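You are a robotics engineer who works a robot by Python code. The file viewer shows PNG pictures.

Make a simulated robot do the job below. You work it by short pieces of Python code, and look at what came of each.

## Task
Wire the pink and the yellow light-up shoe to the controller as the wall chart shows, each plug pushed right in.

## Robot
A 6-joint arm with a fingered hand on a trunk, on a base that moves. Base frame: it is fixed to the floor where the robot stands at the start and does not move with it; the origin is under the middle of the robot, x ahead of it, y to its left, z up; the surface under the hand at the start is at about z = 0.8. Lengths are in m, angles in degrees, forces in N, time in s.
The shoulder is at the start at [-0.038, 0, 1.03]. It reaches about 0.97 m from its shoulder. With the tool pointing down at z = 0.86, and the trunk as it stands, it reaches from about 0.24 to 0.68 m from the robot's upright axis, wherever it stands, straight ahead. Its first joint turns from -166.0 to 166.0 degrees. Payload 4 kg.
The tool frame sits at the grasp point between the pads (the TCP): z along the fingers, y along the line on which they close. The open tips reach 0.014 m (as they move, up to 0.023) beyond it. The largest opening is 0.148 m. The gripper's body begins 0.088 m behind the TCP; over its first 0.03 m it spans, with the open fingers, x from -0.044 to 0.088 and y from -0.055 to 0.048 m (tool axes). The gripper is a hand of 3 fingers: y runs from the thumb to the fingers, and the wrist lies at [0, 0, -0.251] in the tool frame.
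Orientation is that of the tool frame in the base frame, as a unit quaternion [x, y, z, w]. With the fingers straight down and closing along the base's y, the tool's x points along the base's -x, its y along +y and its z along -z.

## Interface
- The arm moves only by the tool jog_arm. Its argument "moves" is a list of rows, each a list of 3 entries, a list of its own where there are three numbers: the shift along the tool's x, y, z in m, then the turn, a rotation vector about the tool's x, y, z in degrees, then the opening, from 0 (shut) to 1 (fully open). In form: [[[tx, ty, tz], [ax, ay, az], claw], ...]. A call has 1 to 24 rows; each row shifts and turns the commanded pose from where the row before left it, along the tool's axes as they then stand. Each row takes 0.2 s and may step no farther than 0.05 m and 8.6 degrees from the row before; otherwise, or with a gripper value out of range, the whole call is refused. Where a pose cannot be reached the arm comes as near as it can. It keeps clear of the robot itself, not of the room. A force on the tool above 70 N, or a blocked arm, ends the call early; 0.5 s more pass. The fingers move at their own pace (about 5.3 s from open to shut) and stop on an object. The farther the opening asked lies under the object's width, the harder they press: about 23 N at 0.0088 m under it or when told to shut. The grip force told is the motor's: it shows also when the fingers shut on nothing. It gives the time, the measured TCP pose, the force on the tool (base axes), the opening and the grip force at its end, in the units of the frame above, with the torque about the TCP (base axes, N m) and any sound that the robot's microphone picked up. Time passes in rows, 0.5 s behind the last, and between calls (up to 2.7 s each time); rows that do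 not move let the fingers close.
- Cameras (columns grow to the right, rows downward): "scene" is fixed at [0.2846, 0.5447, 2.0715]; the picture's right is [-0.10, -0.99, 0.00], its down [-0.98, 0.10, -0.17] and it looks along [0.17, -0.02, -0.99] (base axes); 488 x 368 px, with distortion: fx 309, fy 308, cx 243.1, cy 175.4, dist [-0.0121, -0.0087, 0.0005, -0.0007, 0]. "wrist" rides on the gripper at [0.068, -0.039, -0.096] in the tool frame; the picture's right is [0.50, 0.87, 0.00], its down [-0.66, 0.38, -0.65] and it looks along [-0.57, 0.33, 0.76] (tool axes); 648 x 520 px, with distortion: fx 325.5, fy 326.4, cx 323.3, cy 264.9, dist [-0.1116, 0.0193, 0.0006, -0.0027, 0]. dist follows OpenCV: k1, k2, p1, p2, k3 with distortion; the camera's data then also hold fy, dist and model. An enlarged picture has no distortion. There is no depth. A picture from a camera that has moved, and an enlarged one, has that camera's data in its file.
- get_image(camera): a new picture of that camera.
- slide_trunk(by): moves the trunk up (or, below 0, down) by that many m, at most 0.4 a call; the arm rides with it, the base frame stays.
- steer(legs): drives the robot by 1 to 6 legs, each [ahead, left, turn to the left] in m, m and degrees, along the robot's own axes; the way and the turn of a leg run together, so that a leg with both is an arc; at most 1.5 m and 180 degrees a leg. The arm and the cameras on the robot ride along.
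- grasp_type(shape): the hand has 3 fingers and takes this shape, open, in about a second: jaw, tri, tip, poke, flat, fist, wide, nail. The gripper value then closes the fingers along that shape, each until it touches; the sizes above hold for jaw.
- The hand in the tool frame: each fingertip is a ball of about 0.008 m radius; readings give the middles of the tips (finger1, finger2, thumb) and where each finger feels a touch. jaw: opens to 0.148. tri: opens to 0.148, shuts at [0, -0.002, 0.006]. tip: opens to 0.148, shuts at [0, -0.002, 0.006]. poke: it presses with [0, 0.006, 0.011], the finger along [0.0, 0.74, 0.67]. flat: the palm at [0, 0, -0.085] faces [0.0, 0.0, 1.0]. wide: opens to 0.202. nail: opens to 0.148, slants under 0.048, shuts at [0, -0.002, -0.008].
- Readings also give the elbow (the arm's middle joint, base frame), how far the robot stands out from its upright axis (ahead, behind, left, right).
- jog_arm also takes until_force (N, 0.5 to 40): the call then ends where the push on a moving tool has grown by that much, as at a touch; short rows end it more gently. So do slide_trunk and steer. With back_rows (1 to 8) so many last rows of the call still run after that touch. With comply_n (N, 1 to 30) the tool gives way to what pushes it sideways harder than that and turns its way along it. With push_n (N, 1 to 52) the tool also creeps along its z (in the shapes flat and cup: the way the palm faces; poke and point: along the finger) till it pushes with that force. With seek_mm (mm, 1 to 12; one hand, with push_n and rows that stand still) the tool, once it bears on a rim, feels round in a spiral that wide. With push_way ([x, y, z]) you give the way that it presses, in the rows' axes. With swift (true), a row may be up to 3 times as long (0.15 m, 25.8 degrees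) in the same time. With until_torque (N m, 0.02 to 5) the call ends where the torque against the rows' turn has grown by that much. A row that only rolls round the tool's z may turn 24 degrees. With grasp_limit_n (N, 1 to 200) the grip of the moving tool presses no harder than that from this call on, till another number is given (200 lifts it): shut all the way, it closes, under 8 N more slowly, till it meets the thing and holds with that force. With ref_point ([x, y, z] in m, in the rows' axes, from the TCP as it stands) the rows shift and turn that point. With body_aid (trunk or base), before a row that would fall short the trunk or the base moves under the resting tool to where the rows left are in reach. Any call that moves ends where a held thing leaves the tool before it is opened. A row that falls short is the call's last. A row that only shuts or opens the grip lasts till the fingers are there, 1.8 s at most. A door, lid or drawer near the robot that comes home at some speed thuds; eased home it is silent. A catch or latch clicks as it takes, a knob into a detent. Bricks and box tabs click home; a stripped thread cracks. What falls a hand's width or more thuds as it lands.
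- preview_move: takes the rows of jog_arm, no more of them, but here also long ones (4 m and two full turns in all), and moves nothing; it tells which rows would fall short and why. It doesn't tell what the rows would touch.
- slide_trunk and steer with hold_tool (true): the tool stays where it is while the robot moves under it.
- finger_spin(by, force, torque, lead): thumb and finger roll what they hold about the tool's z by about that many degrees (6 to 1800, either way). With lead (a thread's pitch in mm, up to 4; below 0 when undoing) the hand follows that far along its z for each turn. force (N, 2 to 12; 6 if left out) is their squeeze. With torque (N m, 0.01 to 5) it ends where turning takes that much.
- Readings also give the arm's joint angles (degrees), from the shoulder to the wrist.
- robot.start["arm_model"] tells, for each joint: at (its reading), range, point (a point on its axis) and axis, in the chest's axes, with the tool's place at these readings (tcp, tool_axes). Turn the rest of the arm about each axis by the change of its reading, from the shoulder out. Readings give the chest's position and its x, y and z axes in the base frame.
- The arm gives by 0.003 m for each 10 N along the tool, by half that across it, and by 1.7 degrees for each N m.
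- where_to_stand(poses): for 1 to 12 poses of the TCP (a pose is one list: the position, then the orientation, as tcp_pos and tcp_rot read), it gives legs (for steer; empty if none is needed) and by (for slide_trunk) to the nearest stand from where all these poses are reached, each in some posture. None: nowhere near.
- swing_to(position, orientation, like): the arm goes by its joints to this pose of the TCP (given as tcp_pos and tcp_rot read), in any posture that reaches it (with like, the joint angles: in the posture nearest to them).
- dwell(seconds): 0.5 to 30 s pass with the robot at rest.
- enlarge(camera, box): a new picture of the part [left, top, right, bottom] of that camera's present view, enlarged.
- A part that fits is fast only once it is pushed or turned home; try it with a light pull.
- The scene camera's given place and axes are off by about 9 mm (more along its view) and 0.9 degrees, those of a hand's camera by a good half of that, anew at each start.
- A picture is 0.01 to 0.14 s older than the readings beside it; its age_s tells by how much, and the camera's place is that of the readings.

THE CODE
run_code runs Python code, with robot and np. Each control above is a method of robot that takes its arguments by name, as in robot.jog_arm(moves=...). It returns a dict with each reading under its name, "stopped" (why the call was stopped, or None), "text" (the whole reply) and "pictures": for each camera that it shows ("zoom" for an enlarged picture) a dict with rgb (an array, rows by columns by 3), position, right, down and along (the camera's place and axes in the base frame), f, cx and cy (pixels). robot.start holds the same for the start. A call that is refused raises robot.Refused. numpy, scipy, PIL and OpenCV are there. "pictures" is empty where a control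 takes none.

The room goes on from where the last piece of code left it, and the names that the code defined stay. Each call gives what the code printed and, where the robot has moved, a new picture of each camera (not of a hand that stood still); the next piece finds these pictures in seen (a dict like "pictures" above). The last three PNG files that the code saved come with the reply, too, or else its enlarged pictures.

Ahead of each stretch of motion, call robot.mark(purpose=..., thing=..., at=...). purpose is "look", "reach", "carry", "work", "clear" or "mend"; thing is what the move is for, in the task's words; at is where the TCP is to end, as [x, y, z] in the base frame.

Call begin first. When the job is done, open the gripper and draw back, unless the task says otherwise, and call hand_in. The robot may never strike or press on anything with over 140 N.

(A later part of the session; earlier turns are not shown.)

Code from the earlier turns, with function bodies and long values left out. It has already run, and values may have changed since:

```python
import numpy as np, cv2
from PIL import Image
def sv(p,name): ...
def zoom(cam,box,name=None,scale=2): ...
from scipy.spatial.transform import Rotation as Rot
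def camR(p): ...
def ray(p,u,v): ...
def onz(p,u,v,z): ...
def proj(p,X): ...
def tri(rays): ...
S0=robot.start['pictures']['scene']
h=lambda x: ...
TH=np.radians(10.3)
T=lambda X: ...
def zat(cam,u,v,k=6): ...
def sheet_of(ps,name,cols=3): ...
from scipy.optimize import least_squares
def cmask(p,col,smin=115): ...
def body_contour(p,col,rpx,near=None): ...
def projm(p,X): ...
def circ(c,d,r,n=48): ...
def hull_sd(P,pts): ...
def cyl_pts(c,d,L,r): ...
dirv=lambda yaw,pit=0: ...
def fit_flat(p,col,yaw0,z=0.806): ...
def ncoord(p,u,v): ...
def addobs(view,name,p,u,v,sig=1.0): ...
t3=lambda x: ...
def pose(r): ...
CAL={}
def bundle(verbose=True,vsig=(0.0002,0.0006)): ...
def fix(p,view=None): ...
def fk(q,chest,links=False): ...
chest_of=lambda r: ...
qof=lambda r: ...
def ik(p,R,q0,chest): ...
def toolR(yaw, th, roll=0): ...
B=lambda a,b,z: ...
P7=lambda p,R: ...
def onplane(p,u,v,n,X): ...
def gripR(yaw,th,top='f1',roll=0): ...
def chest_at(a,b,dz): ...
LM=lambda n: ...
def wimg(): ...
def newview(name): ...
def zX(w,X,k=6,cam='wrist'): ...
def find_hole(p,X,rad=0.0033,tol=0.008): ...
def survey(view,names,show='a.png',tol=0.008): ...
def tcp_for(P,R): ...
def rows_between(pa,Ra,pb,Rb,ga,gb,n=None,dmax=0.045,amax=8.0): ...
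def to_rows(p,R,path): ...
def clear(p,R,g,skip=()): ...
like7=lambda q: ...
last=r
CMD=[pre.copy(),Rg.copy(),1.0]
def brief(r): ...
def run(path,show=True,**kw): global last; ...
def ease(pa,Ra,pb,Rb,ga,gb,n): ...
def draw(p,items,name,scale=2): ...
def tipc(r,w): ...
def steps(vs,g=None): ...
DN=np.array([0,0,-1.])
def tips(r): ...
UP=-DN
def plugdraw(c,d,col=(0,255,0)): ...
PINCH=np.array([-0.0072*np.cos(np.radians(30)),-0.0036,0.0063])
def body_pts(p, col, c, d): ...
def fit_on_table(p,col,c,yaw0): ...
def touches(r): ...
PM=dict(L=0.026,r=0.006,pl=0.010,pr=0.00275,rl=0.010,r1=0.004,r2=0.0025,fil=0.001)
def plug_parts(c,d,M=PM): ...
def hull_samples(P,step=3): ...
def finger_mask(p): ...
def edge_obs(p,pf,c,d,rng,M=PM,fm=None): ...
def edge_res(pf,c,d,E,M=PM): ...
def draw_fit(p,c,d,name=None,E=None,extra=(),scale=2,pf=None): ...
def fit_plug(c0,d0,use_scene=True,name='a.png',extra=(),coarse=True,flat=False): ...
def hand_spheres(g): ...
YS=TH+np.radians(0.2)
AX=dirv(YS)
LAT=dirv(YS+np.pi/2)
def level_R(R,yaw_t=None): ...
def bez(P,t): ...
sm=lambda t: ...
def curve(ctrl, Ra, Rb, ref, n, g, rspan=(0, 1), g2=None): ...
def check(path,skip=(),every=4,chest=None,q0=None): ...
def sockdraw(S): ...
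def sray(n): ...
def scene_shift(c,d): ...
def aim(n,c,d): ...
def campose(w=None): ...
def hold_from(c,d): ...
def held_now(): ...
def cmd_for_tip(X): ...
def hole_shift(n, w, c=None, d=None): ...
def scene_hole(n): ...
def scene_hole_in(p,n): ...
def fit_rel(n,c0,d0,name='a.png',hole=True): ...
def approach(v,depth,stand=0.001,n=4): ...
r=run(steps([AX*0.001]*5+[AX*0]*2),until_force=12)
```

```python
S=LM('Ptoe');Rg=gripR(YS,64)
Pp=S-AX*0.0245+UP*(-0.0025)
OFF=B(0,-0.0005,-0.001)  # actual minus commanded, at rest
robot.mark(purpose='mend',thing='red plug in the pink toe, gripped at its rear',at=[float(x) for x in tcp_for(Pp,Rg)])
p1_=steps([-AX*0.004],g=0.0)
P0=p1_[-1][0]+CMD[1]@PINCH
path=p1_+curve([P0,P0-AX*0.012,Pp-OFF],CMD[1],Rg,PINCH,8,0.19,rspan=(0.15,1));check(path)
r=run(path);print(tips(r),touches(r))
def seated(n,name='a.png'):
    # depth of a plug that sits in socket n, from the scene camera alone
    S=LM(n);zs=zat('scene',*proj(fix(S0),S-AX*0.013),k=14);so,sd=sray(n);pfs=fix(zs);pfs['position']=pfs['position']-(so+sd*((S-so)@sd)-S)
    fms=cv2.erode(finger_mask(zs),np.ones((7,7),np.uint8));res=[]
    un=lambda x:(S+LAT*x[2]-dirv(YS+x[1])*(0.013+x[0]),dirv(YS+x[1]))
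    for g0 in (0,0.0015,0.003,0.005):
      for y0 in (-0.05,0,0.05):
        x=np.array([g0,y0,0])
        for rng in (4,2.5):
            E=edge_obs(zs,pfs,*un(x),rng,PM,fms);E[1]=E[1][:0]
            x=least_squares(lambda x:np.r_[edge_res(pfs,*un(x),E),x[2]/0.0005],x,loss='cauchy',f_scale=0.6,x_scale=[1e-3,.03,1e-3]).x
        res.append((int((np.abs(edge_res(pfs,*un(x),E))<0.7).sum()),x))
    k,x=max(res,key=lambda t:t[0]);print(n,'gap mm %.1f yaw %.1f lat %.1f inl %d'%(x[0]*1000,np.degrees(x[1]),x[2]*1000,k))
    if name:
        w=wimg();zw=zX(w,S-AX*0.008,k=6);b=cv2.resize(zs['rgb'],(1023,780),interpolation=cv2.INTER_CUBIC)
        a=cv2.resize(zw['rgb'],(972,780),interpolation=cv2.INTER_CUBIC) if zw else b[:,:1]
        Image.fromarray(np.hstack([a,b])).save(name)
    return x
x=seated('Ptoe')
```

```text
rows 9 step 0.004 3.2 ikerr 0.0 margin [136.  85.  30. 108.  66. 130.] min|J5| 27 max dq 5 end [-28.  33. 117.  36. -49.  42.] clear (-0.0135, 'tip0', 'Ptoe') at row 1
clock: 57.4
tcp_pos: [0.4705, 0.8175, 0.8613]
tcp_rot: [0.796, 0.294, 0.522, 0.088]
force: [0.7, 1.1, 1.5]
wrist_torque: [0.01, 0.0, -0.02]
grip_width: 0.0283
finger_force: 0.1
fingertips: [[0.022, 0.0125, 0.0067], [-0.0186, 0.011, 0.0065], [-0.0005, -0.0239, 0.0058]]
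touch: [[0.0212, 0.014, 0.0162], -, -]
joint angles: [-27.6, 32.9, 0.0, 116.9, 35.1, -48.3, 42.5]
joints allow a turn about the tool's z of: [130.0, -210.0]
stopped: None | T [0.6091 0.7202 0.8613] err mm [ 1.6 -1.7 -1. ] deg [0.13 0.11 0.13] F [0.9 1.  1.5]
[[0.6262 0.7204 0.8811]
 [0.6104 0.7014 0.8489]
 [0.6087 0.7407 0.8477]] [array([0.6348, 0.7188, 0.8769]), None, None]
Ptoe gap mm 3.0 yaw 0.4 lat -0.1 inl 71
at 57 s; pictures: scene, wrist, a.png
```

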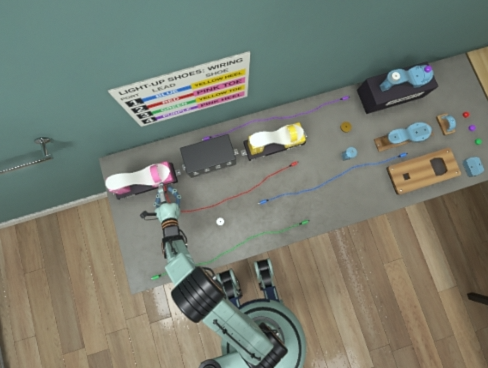

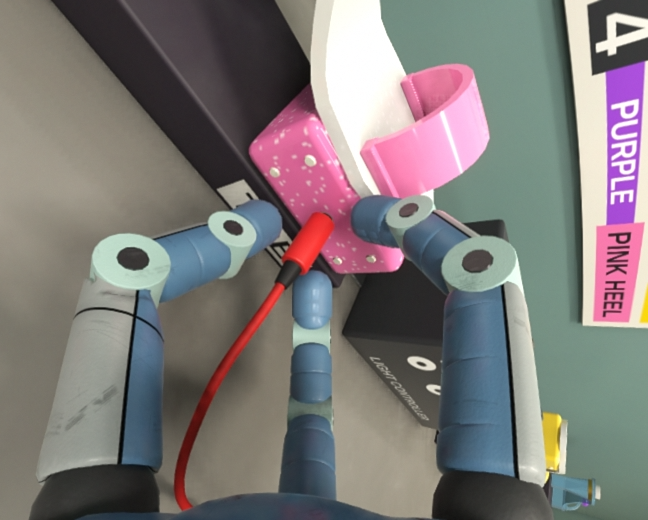

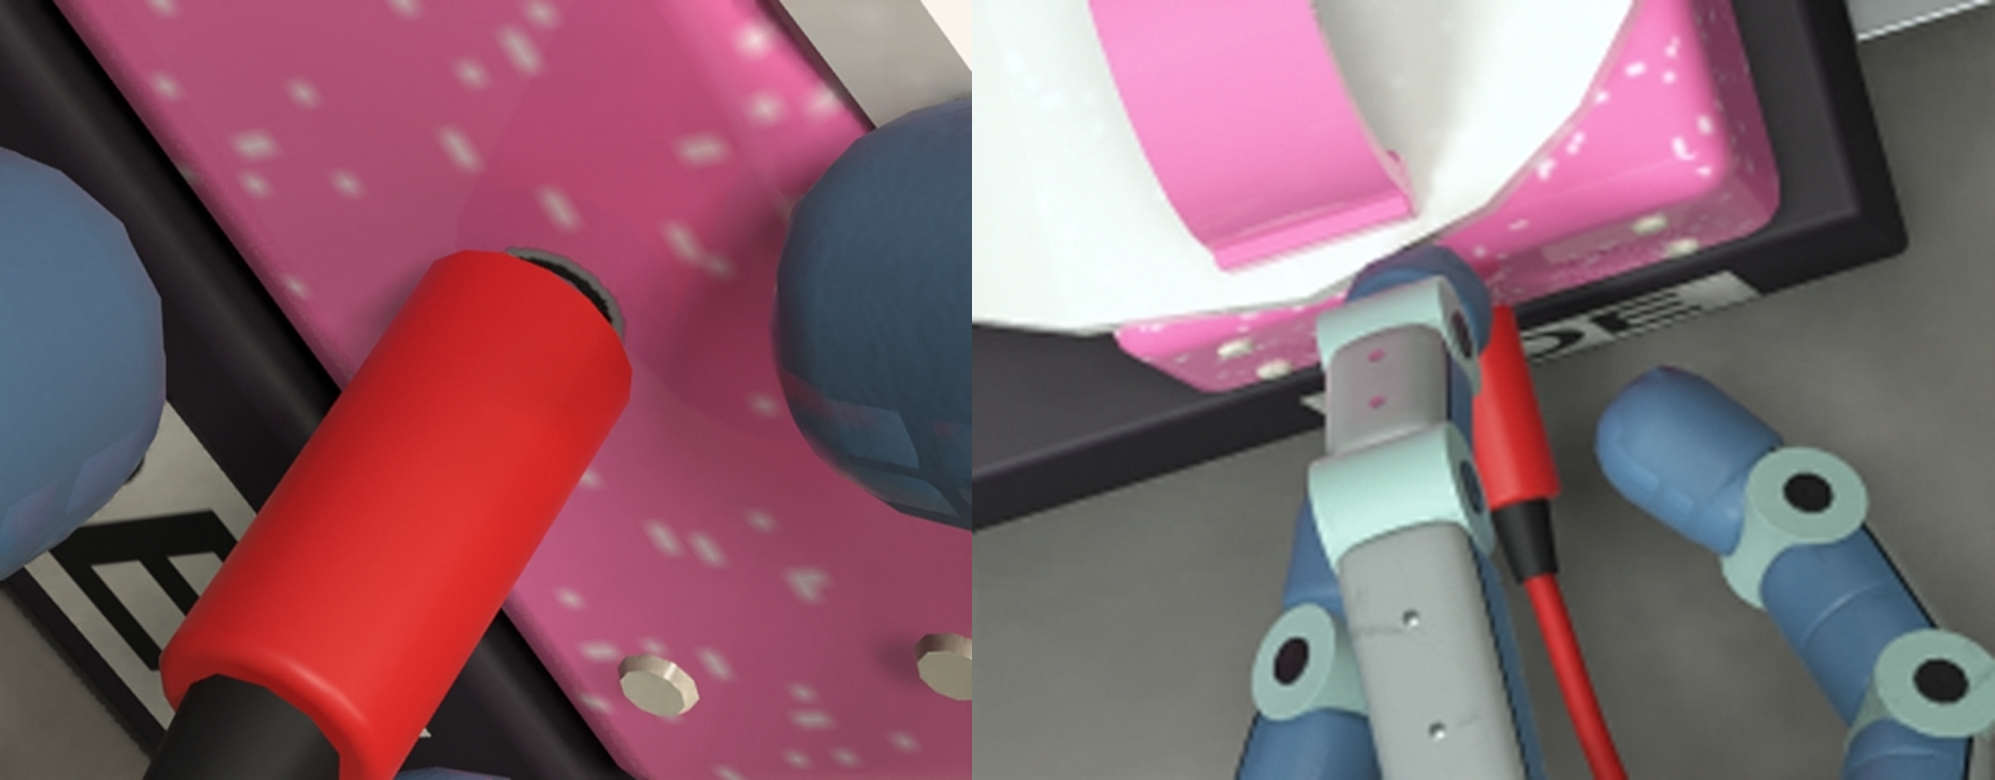

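```python
cH,dH=fit_plug(S-AX*0.016,AX,use_scene=False,name=None);print(T(S),hole_shift('Ptoe',wimg(),cH,dH))
r=run(steps([LAT*0.0005]+[DN*0]*1,g=0.0),grasp_limit_n=20);print(tips(r),touches(r))
r=run(steps([AX*0.001]*7+[AX*0]*2),until_force=16);print(tips(r),touches(r))
x=seated('Ptoe')
```

```text
wrist: c [0.6189 0.72   0.8523] yaw 0.2 pitch 4.4 tip [0.6419 0.7201 0.8541] inl 225
[0.6344 0.7215 0.8546] (array([-0.0005, -0.0018,  0.0004]), 'part 130')
clock: 59.1
tcp_pos: [0.4705, 0.8175, 0.8608]
tcp_rot: [0.796, 0.295, 0.52, 0.087]
force: [0.3, 0.1, -0.6]
wrist_torque: [0.05, -0.02, 0.01]
grip_width: 0.0155
finger_force: 15.4
fingertips: [[0.0077, 0.0057, 0.0011], [-0.0093, 0.0083, 0.0048], [0.0, -0.0117, 0.0036]]
touch: [[0.0039, 0.0031, 0.0066], [-0.0066, 0.004, 0.0039], [-0.0024, -0.0058, 0.0037]]
joint angles: [-27.5, 32.9, 0.0, 116.9, 35.1, -48.3, 42.5]
joints allow a turn about the tool's z of: [130.0, -210.0]
stopped: None | T [0.6091 0.7202 0.8608] err mm [ 1.7 -2.2 -1.5] deg [0.09 0.34 0.26] F [ 0.3  0.  -0.6]
[[0.6143 0.7191 0.8688]
 [0.6118 0.7084 0.8551]
 [0.6096 0.7304 0.854 ]] [array([0.6172, 0.7195, 0.8623]), array([0.611 , 0.7135, 0.8557]), array([0.6102, 0.724 , 0.8547])]
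clock: 61.0
tcp_pos: [0.4727, 0.8211, 0.8612]
tcp_rot: [0.797, 0.296, 0.52, 0.086]
force: [-8.7, -1.9, 0.3]
mean force: [-8.7, -1.81, 0.57]
wrist_torque: [-0.01, 0.03, -0.03]
grip_width: 0.0155
finger_force: 20.6
fingertips: [[0.0069, 0.0035, -0.0001], [-0.0105, 0.0064, 0.0049], [-0.0001, -0.0127, 0.0045]]
touch: [[0.0026, 0.003, 0.008], [-0.0086, 0.0031, 0.004], [-0.0019, -0.007, 0.004]]
joint angles: [-27.5, 33.0, 0.0, 116.1, 35.4, -47.5, 42.0]
joints allow a turn about the tool's z of: [130.0, -210.0]
stopped: None | T [0.6119 0.7233 0.8612] err mm [-2.5  0.9 -1.1] deg [0.13 0.44 0.38] F [-8.9 -0.3  0.3]
[[0.6152 0.7238 0.8682]
 [0.6138 0.7126 0.8537]
 [0.613  0.7343 0.8535]] [array([0.6207, 0.7221, 0.861 ]), array([0.6129, 0.7164, 0.8541]), array([0.6131, 0.7285, 0.8548])]
Ptoe gap mm 1.2 yaw -2.5 lat -0.0 inl 52
at 61 s; pictures: scene, wrist, a.png
```

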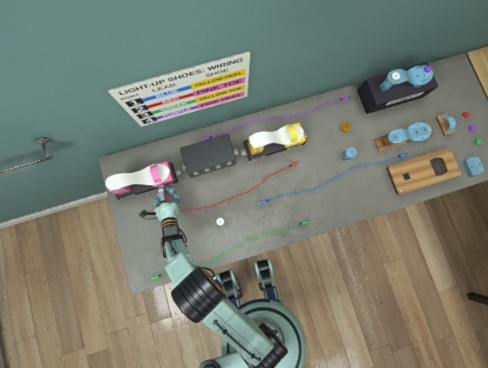

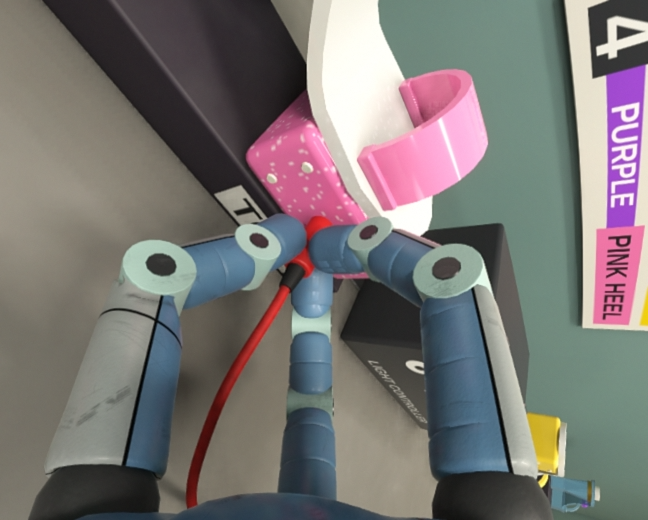

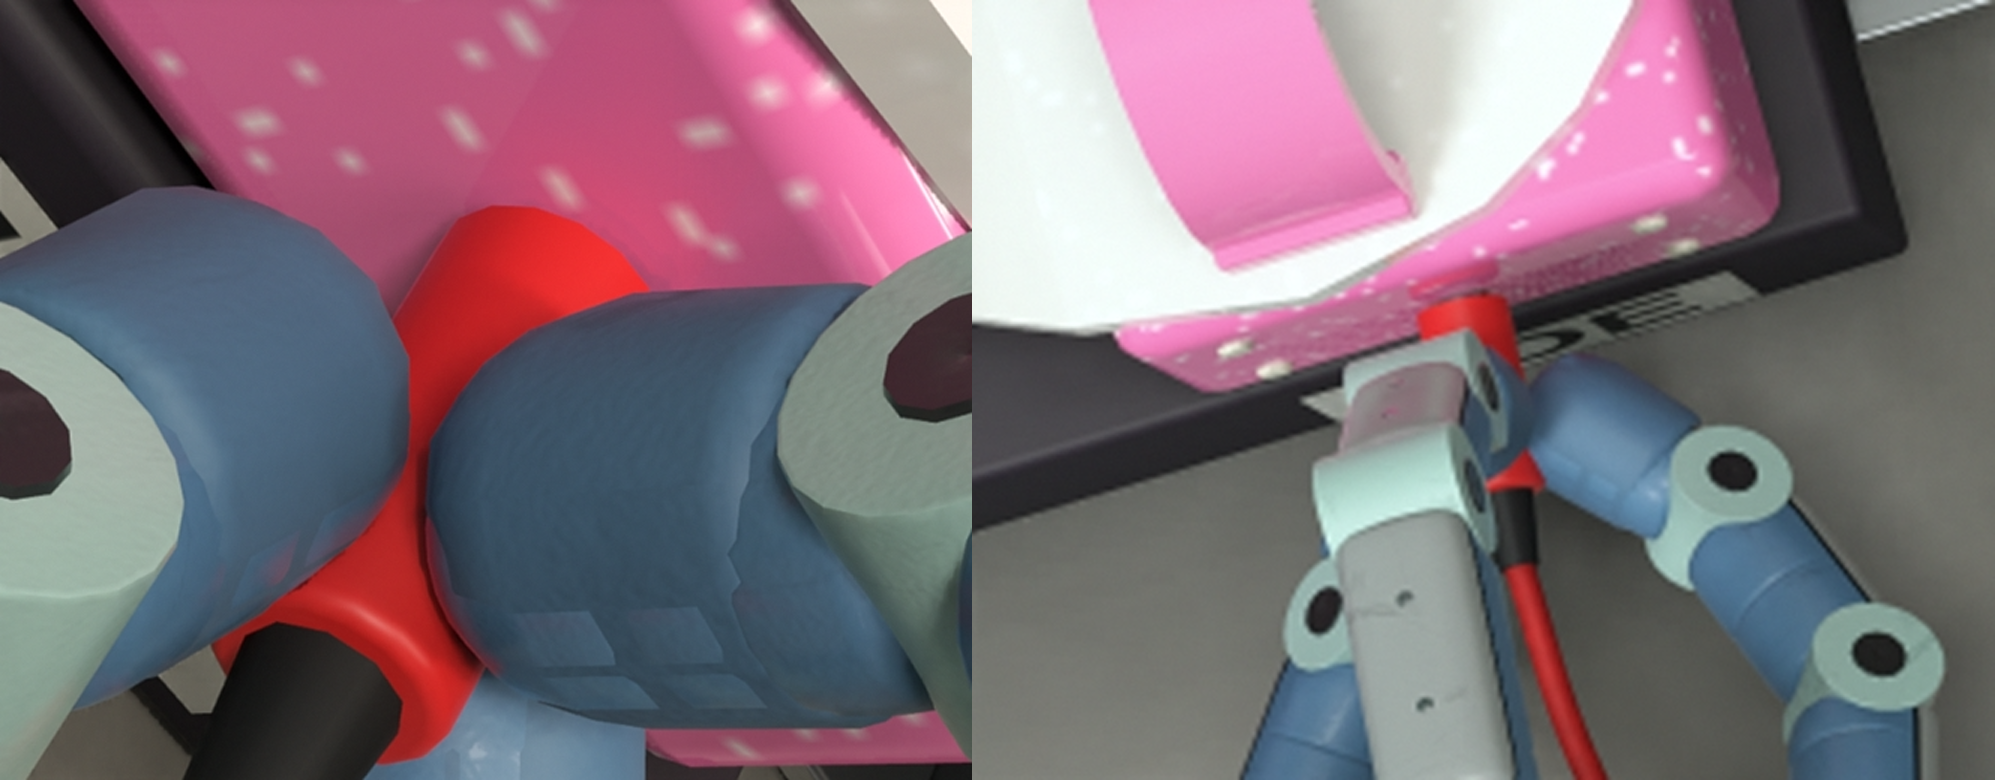

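```python
r=run(steps([AX*0.001]*5+[AX*0]*2),until_force=12);print(tips(r),touches(r))
x=seated('Ptoe')
```

```text
clock: 62.7
tcp_pos: [0.4759, 0.8199, 0.8607]
tcp_rot: [0.796, 0.297, 0.52, 0.088]
force: [-17.0, -4.7, 0.4]
mean force: [-15.99, -3.7, -0.1]
wrist_torque: [-0.01, 0.06, -0.03]
grip_width: 0.0166
finger_force: 19.8
fingertips: [[0.0066, 0.0045, -0.0004], [-0.0124, 0.0055, 0.005], [-0.0001, -0.0127, 0.0045]]
touch: [[0.0019, 0.0022, 0.0067], [-0.009, 0.002, 0.0039], [-0.0014, -0.0085, 0.0038]]
joint angles: [-27.3, 33.3, 0.0, 115.6, 35.3, -47.3, 41.6]
joints allow a turn about the tool's z of: [130.0, -210.0]
heard: snap
stopped: None | T [0.6148 0.7216 0.8607] err mm [-4.6 -0.8 -1.6] deg [-0.12  0.32  0.39] F [-17.6  -1.6   0.4]
[[0.618  0.721  0.868 ]
 [0.6159 0.7106 0.8513]
 [0.6159 0.7325 0.8529]] [array([0.6221, 0.7207, 0.8602]), array([0.6154, 0.7154, 0.8529]), array([0.6157, 0.7283, 0.8541])]
Ptoe gap mm -0.2 yaw -2.3 lat 0.0 inl 46
at 63 s; pictures: scene, wrist, a.png
```

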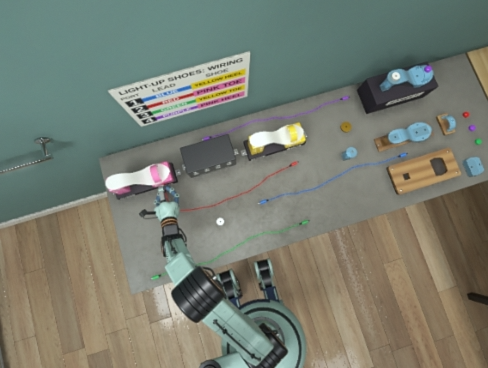

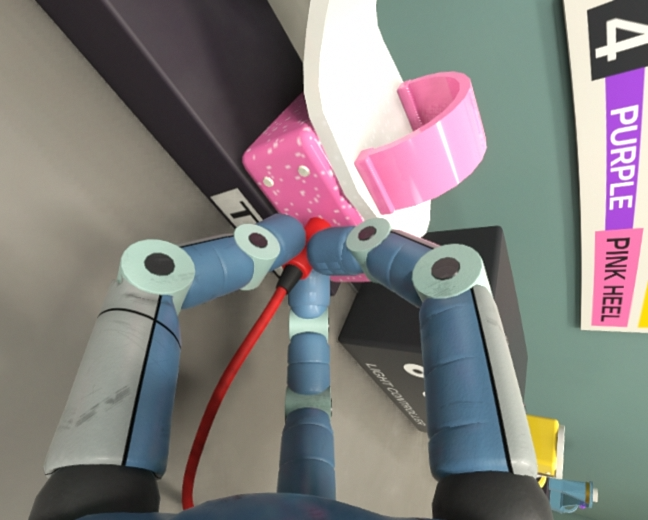

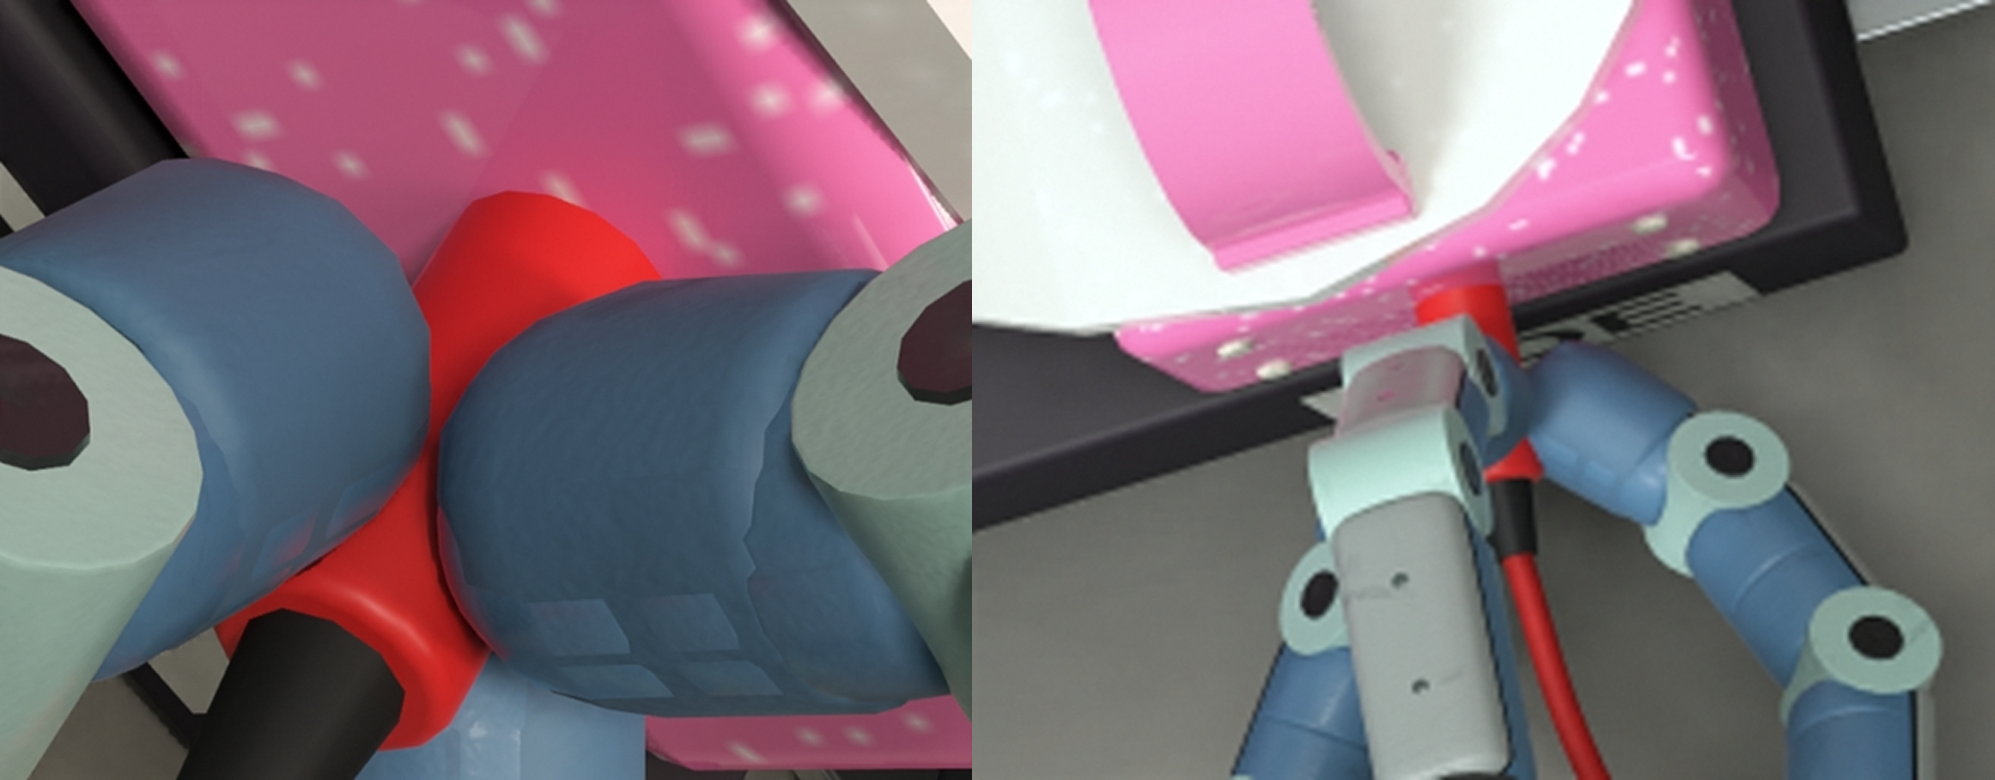

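```python
r=run(steps([-AX*0.003,-AX*0.003,-AX*0.0015,-AX*0.0005]+[AX*0]*2))
x=seated('Ptoe')
def find_plug_scene(col,guess,yaw0,name='b.png'):
    p=zat('scene',*proj(fix(S0),guess),k=10);c,yaw,L,r_,e=fit_flat(fix(p),col,yaw0,0.8063);print(col,T(c),round(np.degrees(yaw-TH),1),round(L,4),round(r_,4),round(e,2))
    if name: draw_fit(p,c,dirv(yaw),name)
    return c,yaw
cR,yR=find_plug_scene('red',onz(fix(S0),295,164,0.806),TH-np.radians(75))
```

```text
clock: 64.4
tcp_pos: [0.4736, 0.8199, 0.8611]
tcp_rot: [0.795, 0.295, 0.523, 0.089]
force: [-0.1, -2.1, -1.0]
mean force: [-0.34, -1.48, -0.95]
wrist_torque: [0.01, -0.03, 0.0]
grip_width: 0.0154
finger_force: 19.2
fingertips: [[0.0061, 0.0033, 0.0], [-0.0125, 0.0059, 0.0054], [-0.0001, -0.0127, 0.0045]]
touch: [[0.002, 0.0023, 0.0069], [-0.0082, 0.0021, 0.0038], [-0.0021, -0.0081, 0.0043]]
joint angles: [-27.5, 33.2, 0.0, 116.2, 35.2, -48.2, 42.1]
joints allow a turn about the tool's z of: [130.0, -210.0]
stopped: None | T [0.6126 0.722  0.8611] err mm [ 1.1 -0.4 -1.2] deg [-0.   -0.06  0.21] F [-0.5 -2.  -1. ]
Ptoe gap mm -0.1 yaw -2.4 lat -0.0 inl 53
red [0.5699 0.1814 0.8063] -79.6 0.0255 0.006 0.34
at 64 s; pictures: scene, wrist, a.png, b.png
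```

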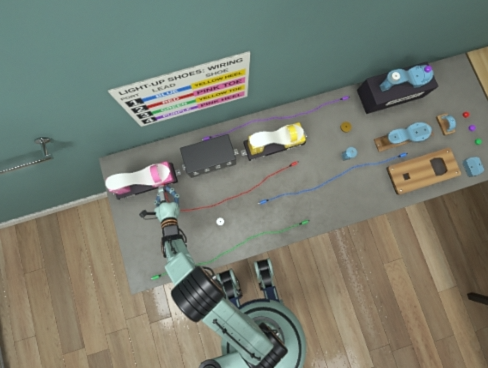

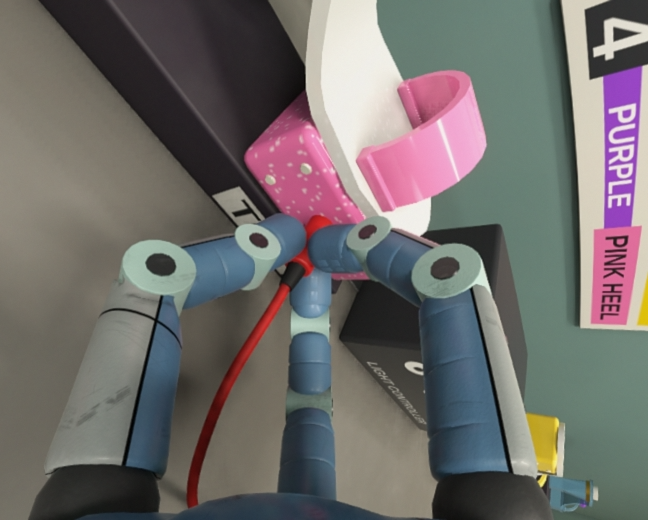

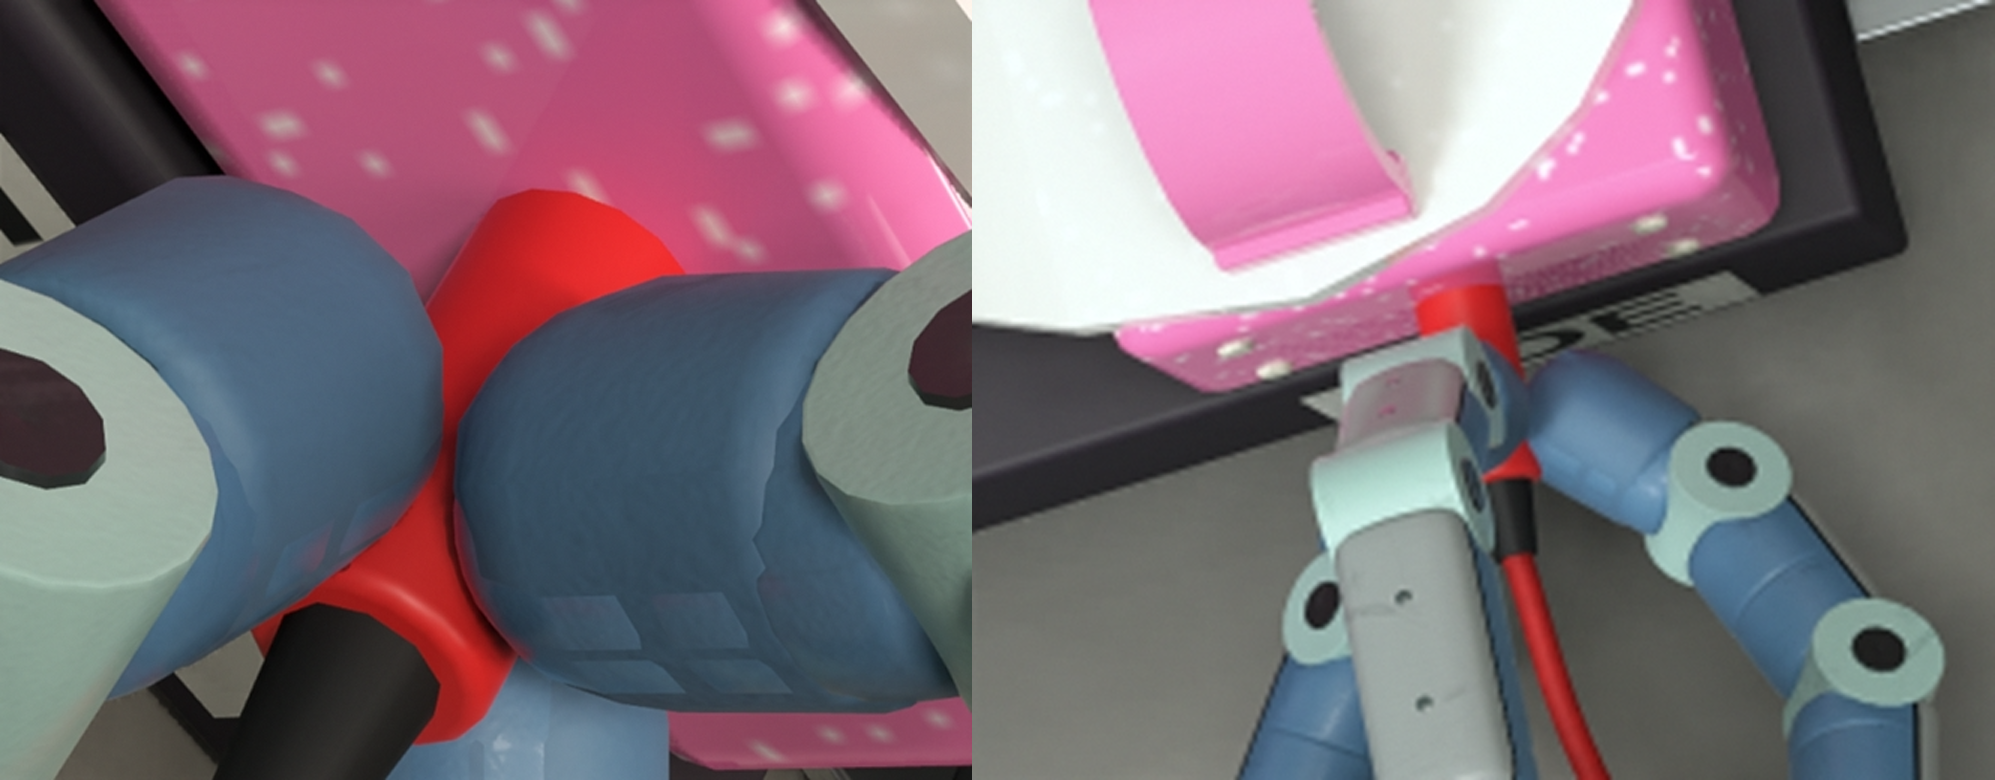

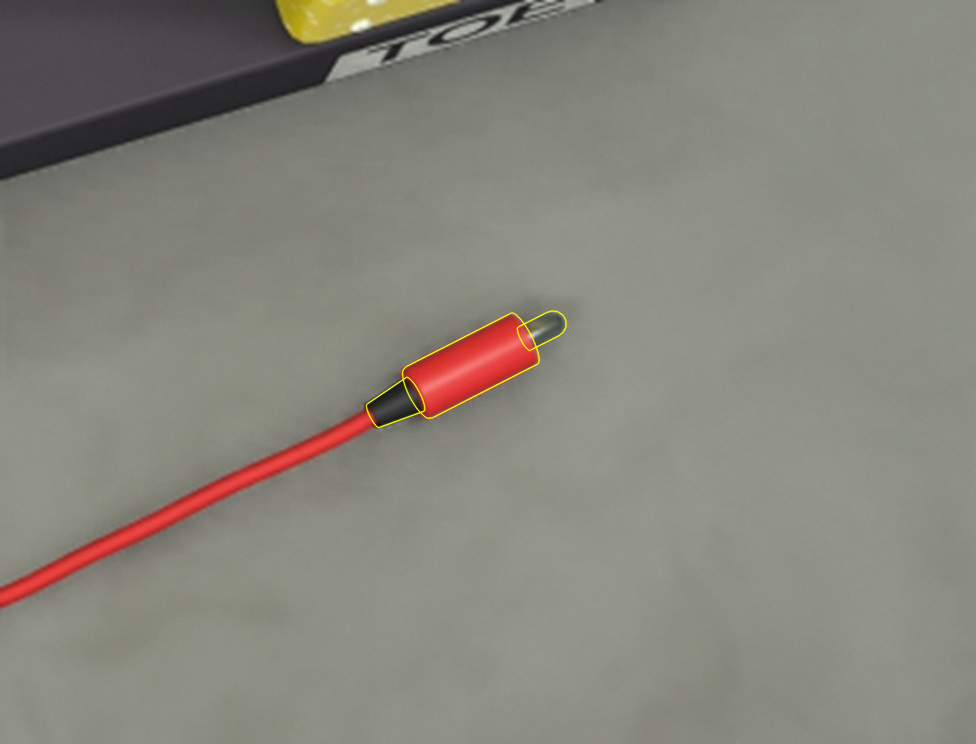

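```python
r=run(steps([-AX*0.0008,-AX*0.0007]+[AX*0]*2),show=False);print('mean',T(r['mean force']))
x=seated('Ptoe',None)
TG,ROLL,GO=54,2.0,0.17
def grasp_pose(c,yaw,dz,top='f1',roll=None,th=None):
    R=gripR(yaw,th or TG,top=top,roll=ROLL if roll is None else roll)
    P=np.r_[c[:2],CAL['zt']+0.008+dz]-dirv(yaw)*0.0095
    return P,R
def leave_path(P,R,n,lift=0.07,via=None):
    # open, draw back and up off the plug, and go on to pinch point P
    out=steps([AX*0.001,AX*0],g=0.15);P0=out[-1][0]+CMD[1]@PINCH
    for dv in [(-0.003,0.001),(-0.007,0.006),(-0.010,0.014)]: out.append((P0+AX*dv[0]+UP*dv[1]-CMD[1]@PINCH,CMD[1].copy(),GO))
    P1=out[-1][0]+CMD[1]@PINCH
    ctrl=[P1,P1+UP*lift-AX*0.03]+([] if via is None else [via])+[P+UP*lift*1.3,P]
    return out+curve(ctrl,CMD[1],R,PINCH,n,GO,rspan=(0.1,0.9))
P,Rg=grasp_pose(cR,yR,0.012)
path=leave_path(P,Rg,19,via=B(0.53,0.35,0.92));Q=check(path[5:],q0=qof(last),skip=[('table','tip'),('table','dip')])
print(clear(tcp_for(P-UP*0.013,Rg),Rg,GO,skip=['table']))
print(max(np.linalg.norm(a[0]-b[0]) for a,b in zip(path,path[1:])))
```

```text
stopped: None | T [0.6121 0.7223 0.8608] err mm [ 2.2 -0.1 -1.5] deg [-0.   -0.06  0.21] F [ 2.5 -0.3 -0.5]
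mean [ 1.8309 -0.6072 -0.05  ]
Ptoe gap mm -0.3 yaw -2.3 lat -0.0 inl 50
rows 19 step 0.064 7.9 ikerr 0.0 margin [135.  77.  19.  67.  67. 130.] min|J5| 40 max dq 8 end [ 13.  41.  93.  96. -45.  16.] clear (0.0045, 'cam', 'Yarch') at row 17
(0.0045, 'cam', 'Yarch')
0.06433163458017206
at 66 s; pictures: scene, wrist, 241_zoom.png
```

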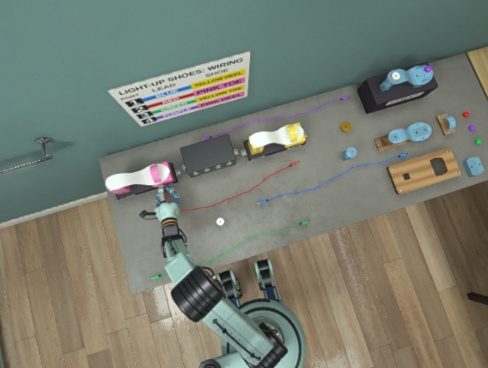

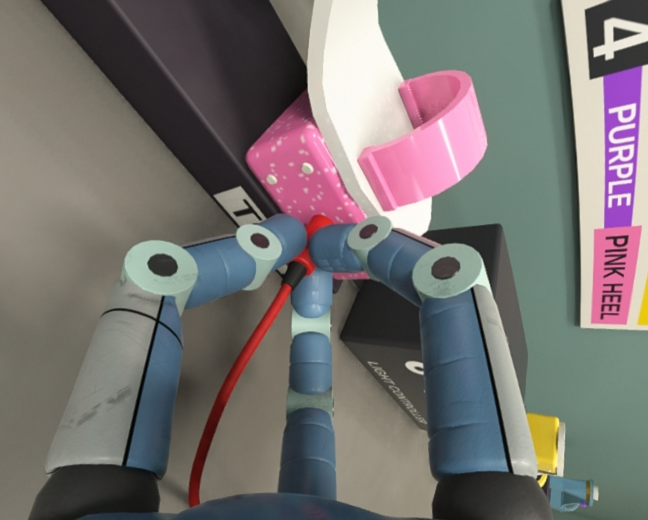

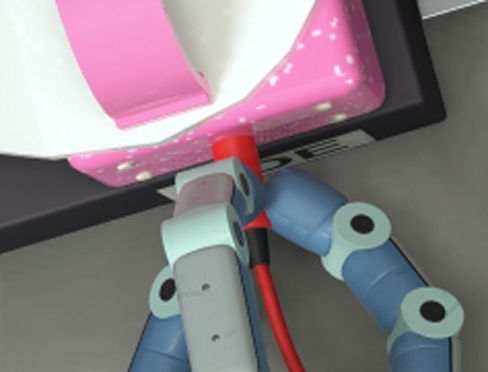

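```python
def dense(ctrl,Ra,Rb,ref,rspan=(0,1),N=300,rv=None):
    rv=Rot.from_matrix(Ra.T@Rb).as_rotvec() if rv is None else rv
    Ps=np.array([bez(ctrl,t) for t in np.linspace(0,1,N)]);s=np.r_[0,np.cumsum(np.linalg.norm(np.diff(Ps,axis=0),axis=1))];s/=s[-1];out=[]
    for P,t in zip(Ps,s):
        u=np.clip((t-rspan[0])/(rspan[1]-rspan[0]),0,1);u=0.5*u+0.5*sm(u)
        R=Ra@Rot.from_rotvec(rv*u).as_matrix();out.append((P-R@ref,R))
    return out
def retime(D,g,dmax=0.048,amax=8.2,acc=0.25,v0=0.1,v1=0.1):
    m=np.array([max(np.linalg.norm(b[0]-a[0])/dmax,np.degrees(Rot.from_matrix(a[1].T@b[1]).magnitude())/amax) for a,b in zip(D,D[1:])]);s=np.r_[0,np.cumsum(m)]
    for n in range(2,200):
        v=np.minimum(1,np.minimum(v0+acc*np.arange(n),v1+acc*np.arange(n)[::-1]))
        if v.sum()>=s[-1]:break
    out=[]
    for t in np.cumsum(v)/v.sum()*s[-1]:
        i=min(np.searchsorted(s,t)-1,len(m)-1);f=(t-s[i])/max(m[i],1e-12);a,b=D[i],D[i+1]
        out.append((a[0]+(b[0]-a[0])*f,a[1]@Rot.from_rotvec(Rot.from_matrix(a[1].T@b[1]).as_rotvec()*f).as_matrix(),g))
    return out
def leave_dense(P,R,lift=0.07,via=(),rspan=(0.06,0.92),ref=None):
    P0=CMD[0]+CMD[1]@PINCH;P1=P0-AX*0.016+UP*0.022
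    D=dense([P0,P0-AX*0.008+UP*0.003,P1],CMD[1],CMD[1],PINCH,N=30)
    ref=PINCH if ref is None else ref;P1=D[-1][0]+CMD[1]@ref
    return D+dense([P1,P1+UP*lift-AX*0.03]+list(via)+[P+UP*lift*1.3,P],CMD[1],R,ref,rspan)[1:]
def release(thing):
    robot.mark(purpose='clear',thing=thing,at=[float(x) for x in CMD[0]-AX*0.016+UP*0.022])
    r=run(steps([AX*0.0007,-AX*0.0005,-AX*0.002],g=GO),show=False);print(r['grip_width'],r['finger_force'],touches(r))
release('red plug in the pink toe')
path=retime(leave_dense(P,Rg,via=[B(0.53,0.35,0.92)]),GO);Q=check(path[2:],q0=qof(last),skip=[('table','tip'),('table','dip')]);print(len(path))
if last['finger_force']<0.6:
    robot.mark(purpose='reach',thing='red lead, free plug',at=[float(x) for x in tcp_for(P-UP*0.012,Rg)])
    r=run(path);print(tips(r))
    x=seated('Ptoe','b.png')
    cP,dP=fit_plug(cR,dirv(yR),flat=True)
```

```text
stopped: None | T [0.6099 0.7216 0.8611] err mm [ 1.8 -0.8 -1.2] deg [-0.   -0.06  0.21] F [ 0.4 -0.6  0.8]
0.0243 0.1 []
rows 16 step 0.046 7.9 ikerr 0.0 margin [135.  77.  17.  64.  66. 130.] min|J5| 45 max dq 7 end [ 13.  41.  93.  96. -45.  16.] clear (0.0045, 'cam', 'Yarch') at row 14
18
clock: 71.3
tcp_pos: [0.526, 0.2889, 0.8308]
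tcp_rot: [0.835, -0.306, 0.307, 0.338]
force: [-0.1, 0.0, -0.4]
wrist_torque: [-0.04, 0.01, 0.02]
grip_width: 0.0237
finger_force: 0.1
fingertips: [[0.0182, 0.0093, 0.0062], [-0.0183, 0.0104, 0.0062], [0.0002, -0.0202, 0.0058]]
joint angles: [13.0, 41.0, 0.0, 92.8, 96.1, -45.5, 16.5]
joints allow a turn about the tool's z of: [150.0, -180.0]
stopped: None | T [0.5692 0.1902 0.8308] err mm [ 1.5 -1.3  1. ] deg [-0.34 -0.05  0.02] F [-0.1  0.  -0.4]
[[0.5728 0.1736 0.8438]
 [0.5515 0.1881 0.8179]
 [0.5867 0.1945 0.82  ]]
Ptoe gap mm -0.2 yaw -1.9 lat -0.1 inl 100
wrist: c [0.5691 0.181  0.8047] yaw -79.5 pitch 0.2 tip [0.5733 0.1584 0.8047] inl 231
both : c [0.5691 0.1811 0.8047] yaw -79.6 pitch 0.1 tip [0.5733 0.1585 0.8048] inl 233 scene shift [0.0007 0.0001]
at 71 s; pictures: scene, wrist, b.png, a.png
```

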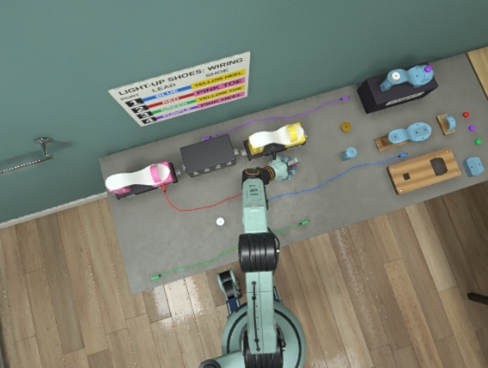

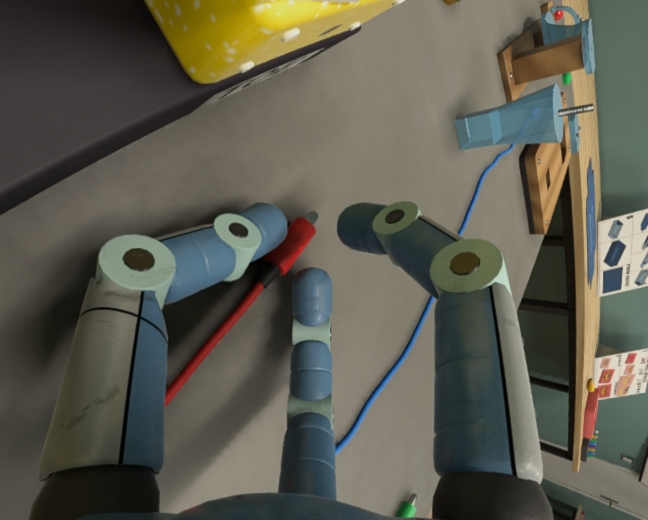

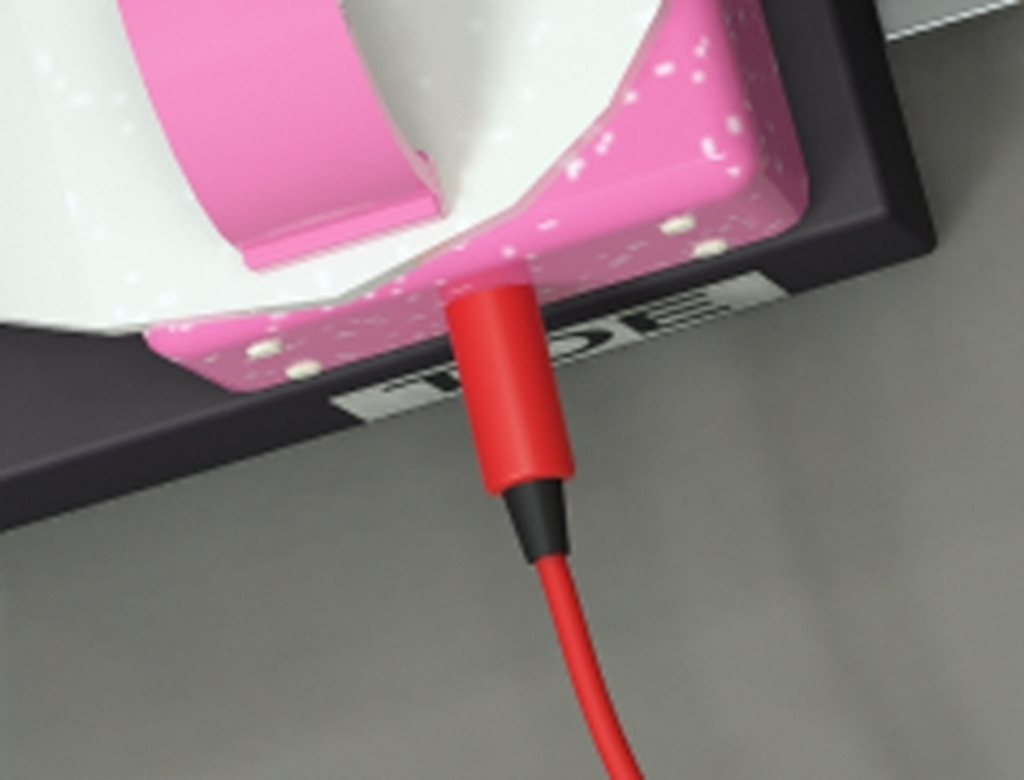

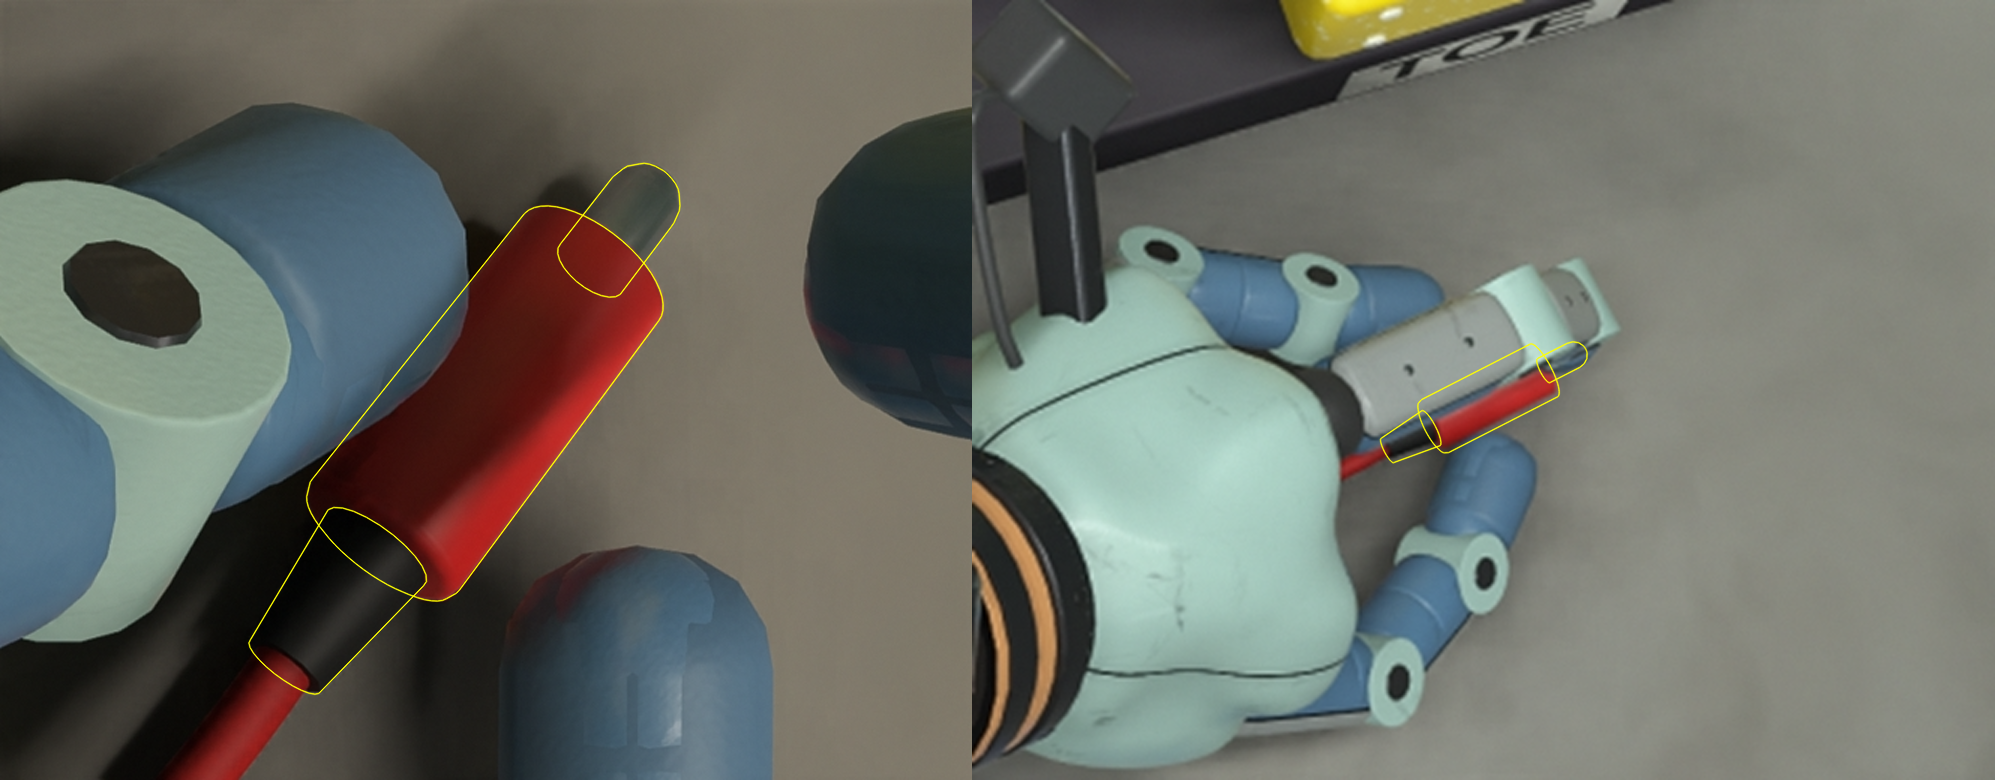

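```python
def press_down(c,d,back=0.007,below=0.0015,ref=None):
    ref=PINCH if ref is None else ref
    pc,Rc=campose();dh=np.r_[d[:2],0];dh/=np.linalg.norm(dh)
    tgt=c-dh*back;tgt[2]=0.5*(c[2]+0.8063)-below;v=tgt-(pc+Rc@ref);print('move',T(v))
    hv=np.r_[v[:2],0];w_=np.array([.2,.25,.22,.16,.11,.06]);hw=[.5,.4,.1,0,0,0]
    r=run(steps([hv*a+UP*v[2]*b for a,b in zip(hw,w_)]+[UP*0]*2),show=False);print('mean F',T(r['mean force']));print(tips(r),touches(r))
press_down(cP,dP)
```

```text
move [-0.0025 -0.0006 -0.0146]
stopped: None | T [0.5665 0.1906 0.819 ] err mm [ 1.3 -0.3  3.8] deg [-0.35 -0.45  0.04] F [ 0.5 -0.5 10.4]
mean F [ 0.8211 -0.2915  9.25  ]
[[0.5701 0.1741 0.832 ]
 [0.5495 0.1879 0.8088]
 [0.5832 0.1962 0.8088]] [None, array([0.547 , 0.1868, 0.7992]), array([0.5836, 0.1905, 0.7994])]
at 73 s; pictures: scene, wrist
```

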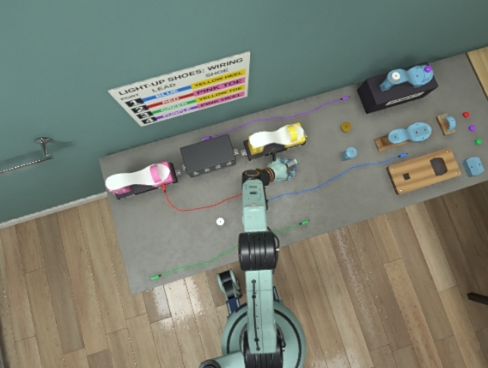

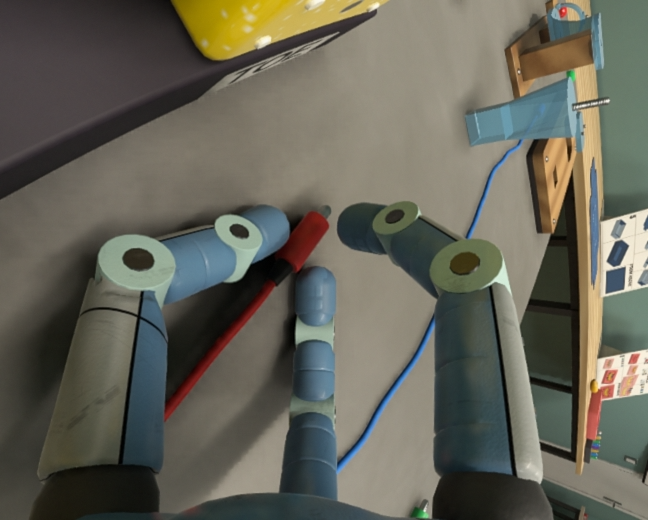

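```python
def rel_tips(c,d):
    pc,Rc=campose();l=np.cross(UP,d);l/=np.linalg.norm(l);M=np.stack([d,l,np.cross(d,l)])
    print('tips rel plug mm (fwd,left,up)',[(M@(pc+Rc@t-c)*1000).round(1) for t in last['fingertips']])
    print('touch rel plug',[None if t is None else (M@(pc+Rc@t-c)*1000).round(1) for t in (last.get('touch') or [])])
cP,dP=fit_plug(cP,dP,flat=True);rel_tips(cP,dP)
```

```text
wrist: c [0.5685 0.1826 0.8058] yaw -79.6 pitch 0.1 tip [0.5726 0.16   0.8058] inl 258
both : c [0.5685 0.1826 0.8058] yaw -79.6 pitch 0.1 tip [0.5726 0.16   0.8058] inl 259 scene shift [ 0.0009 -0.0001]
tips rel plug mm (fwd,left,up) [array([ 8. ,  0.6, 26.4]), array([ -9.4, -17.1,   3.2]), array([-11.4,  17.5,   3.2])]
touch rel plug [None, array([ -8.7, -19.8,  -6.4]), array([-5.7, 16.9, -6.3])]
at 73 s; pictures: a.png
```

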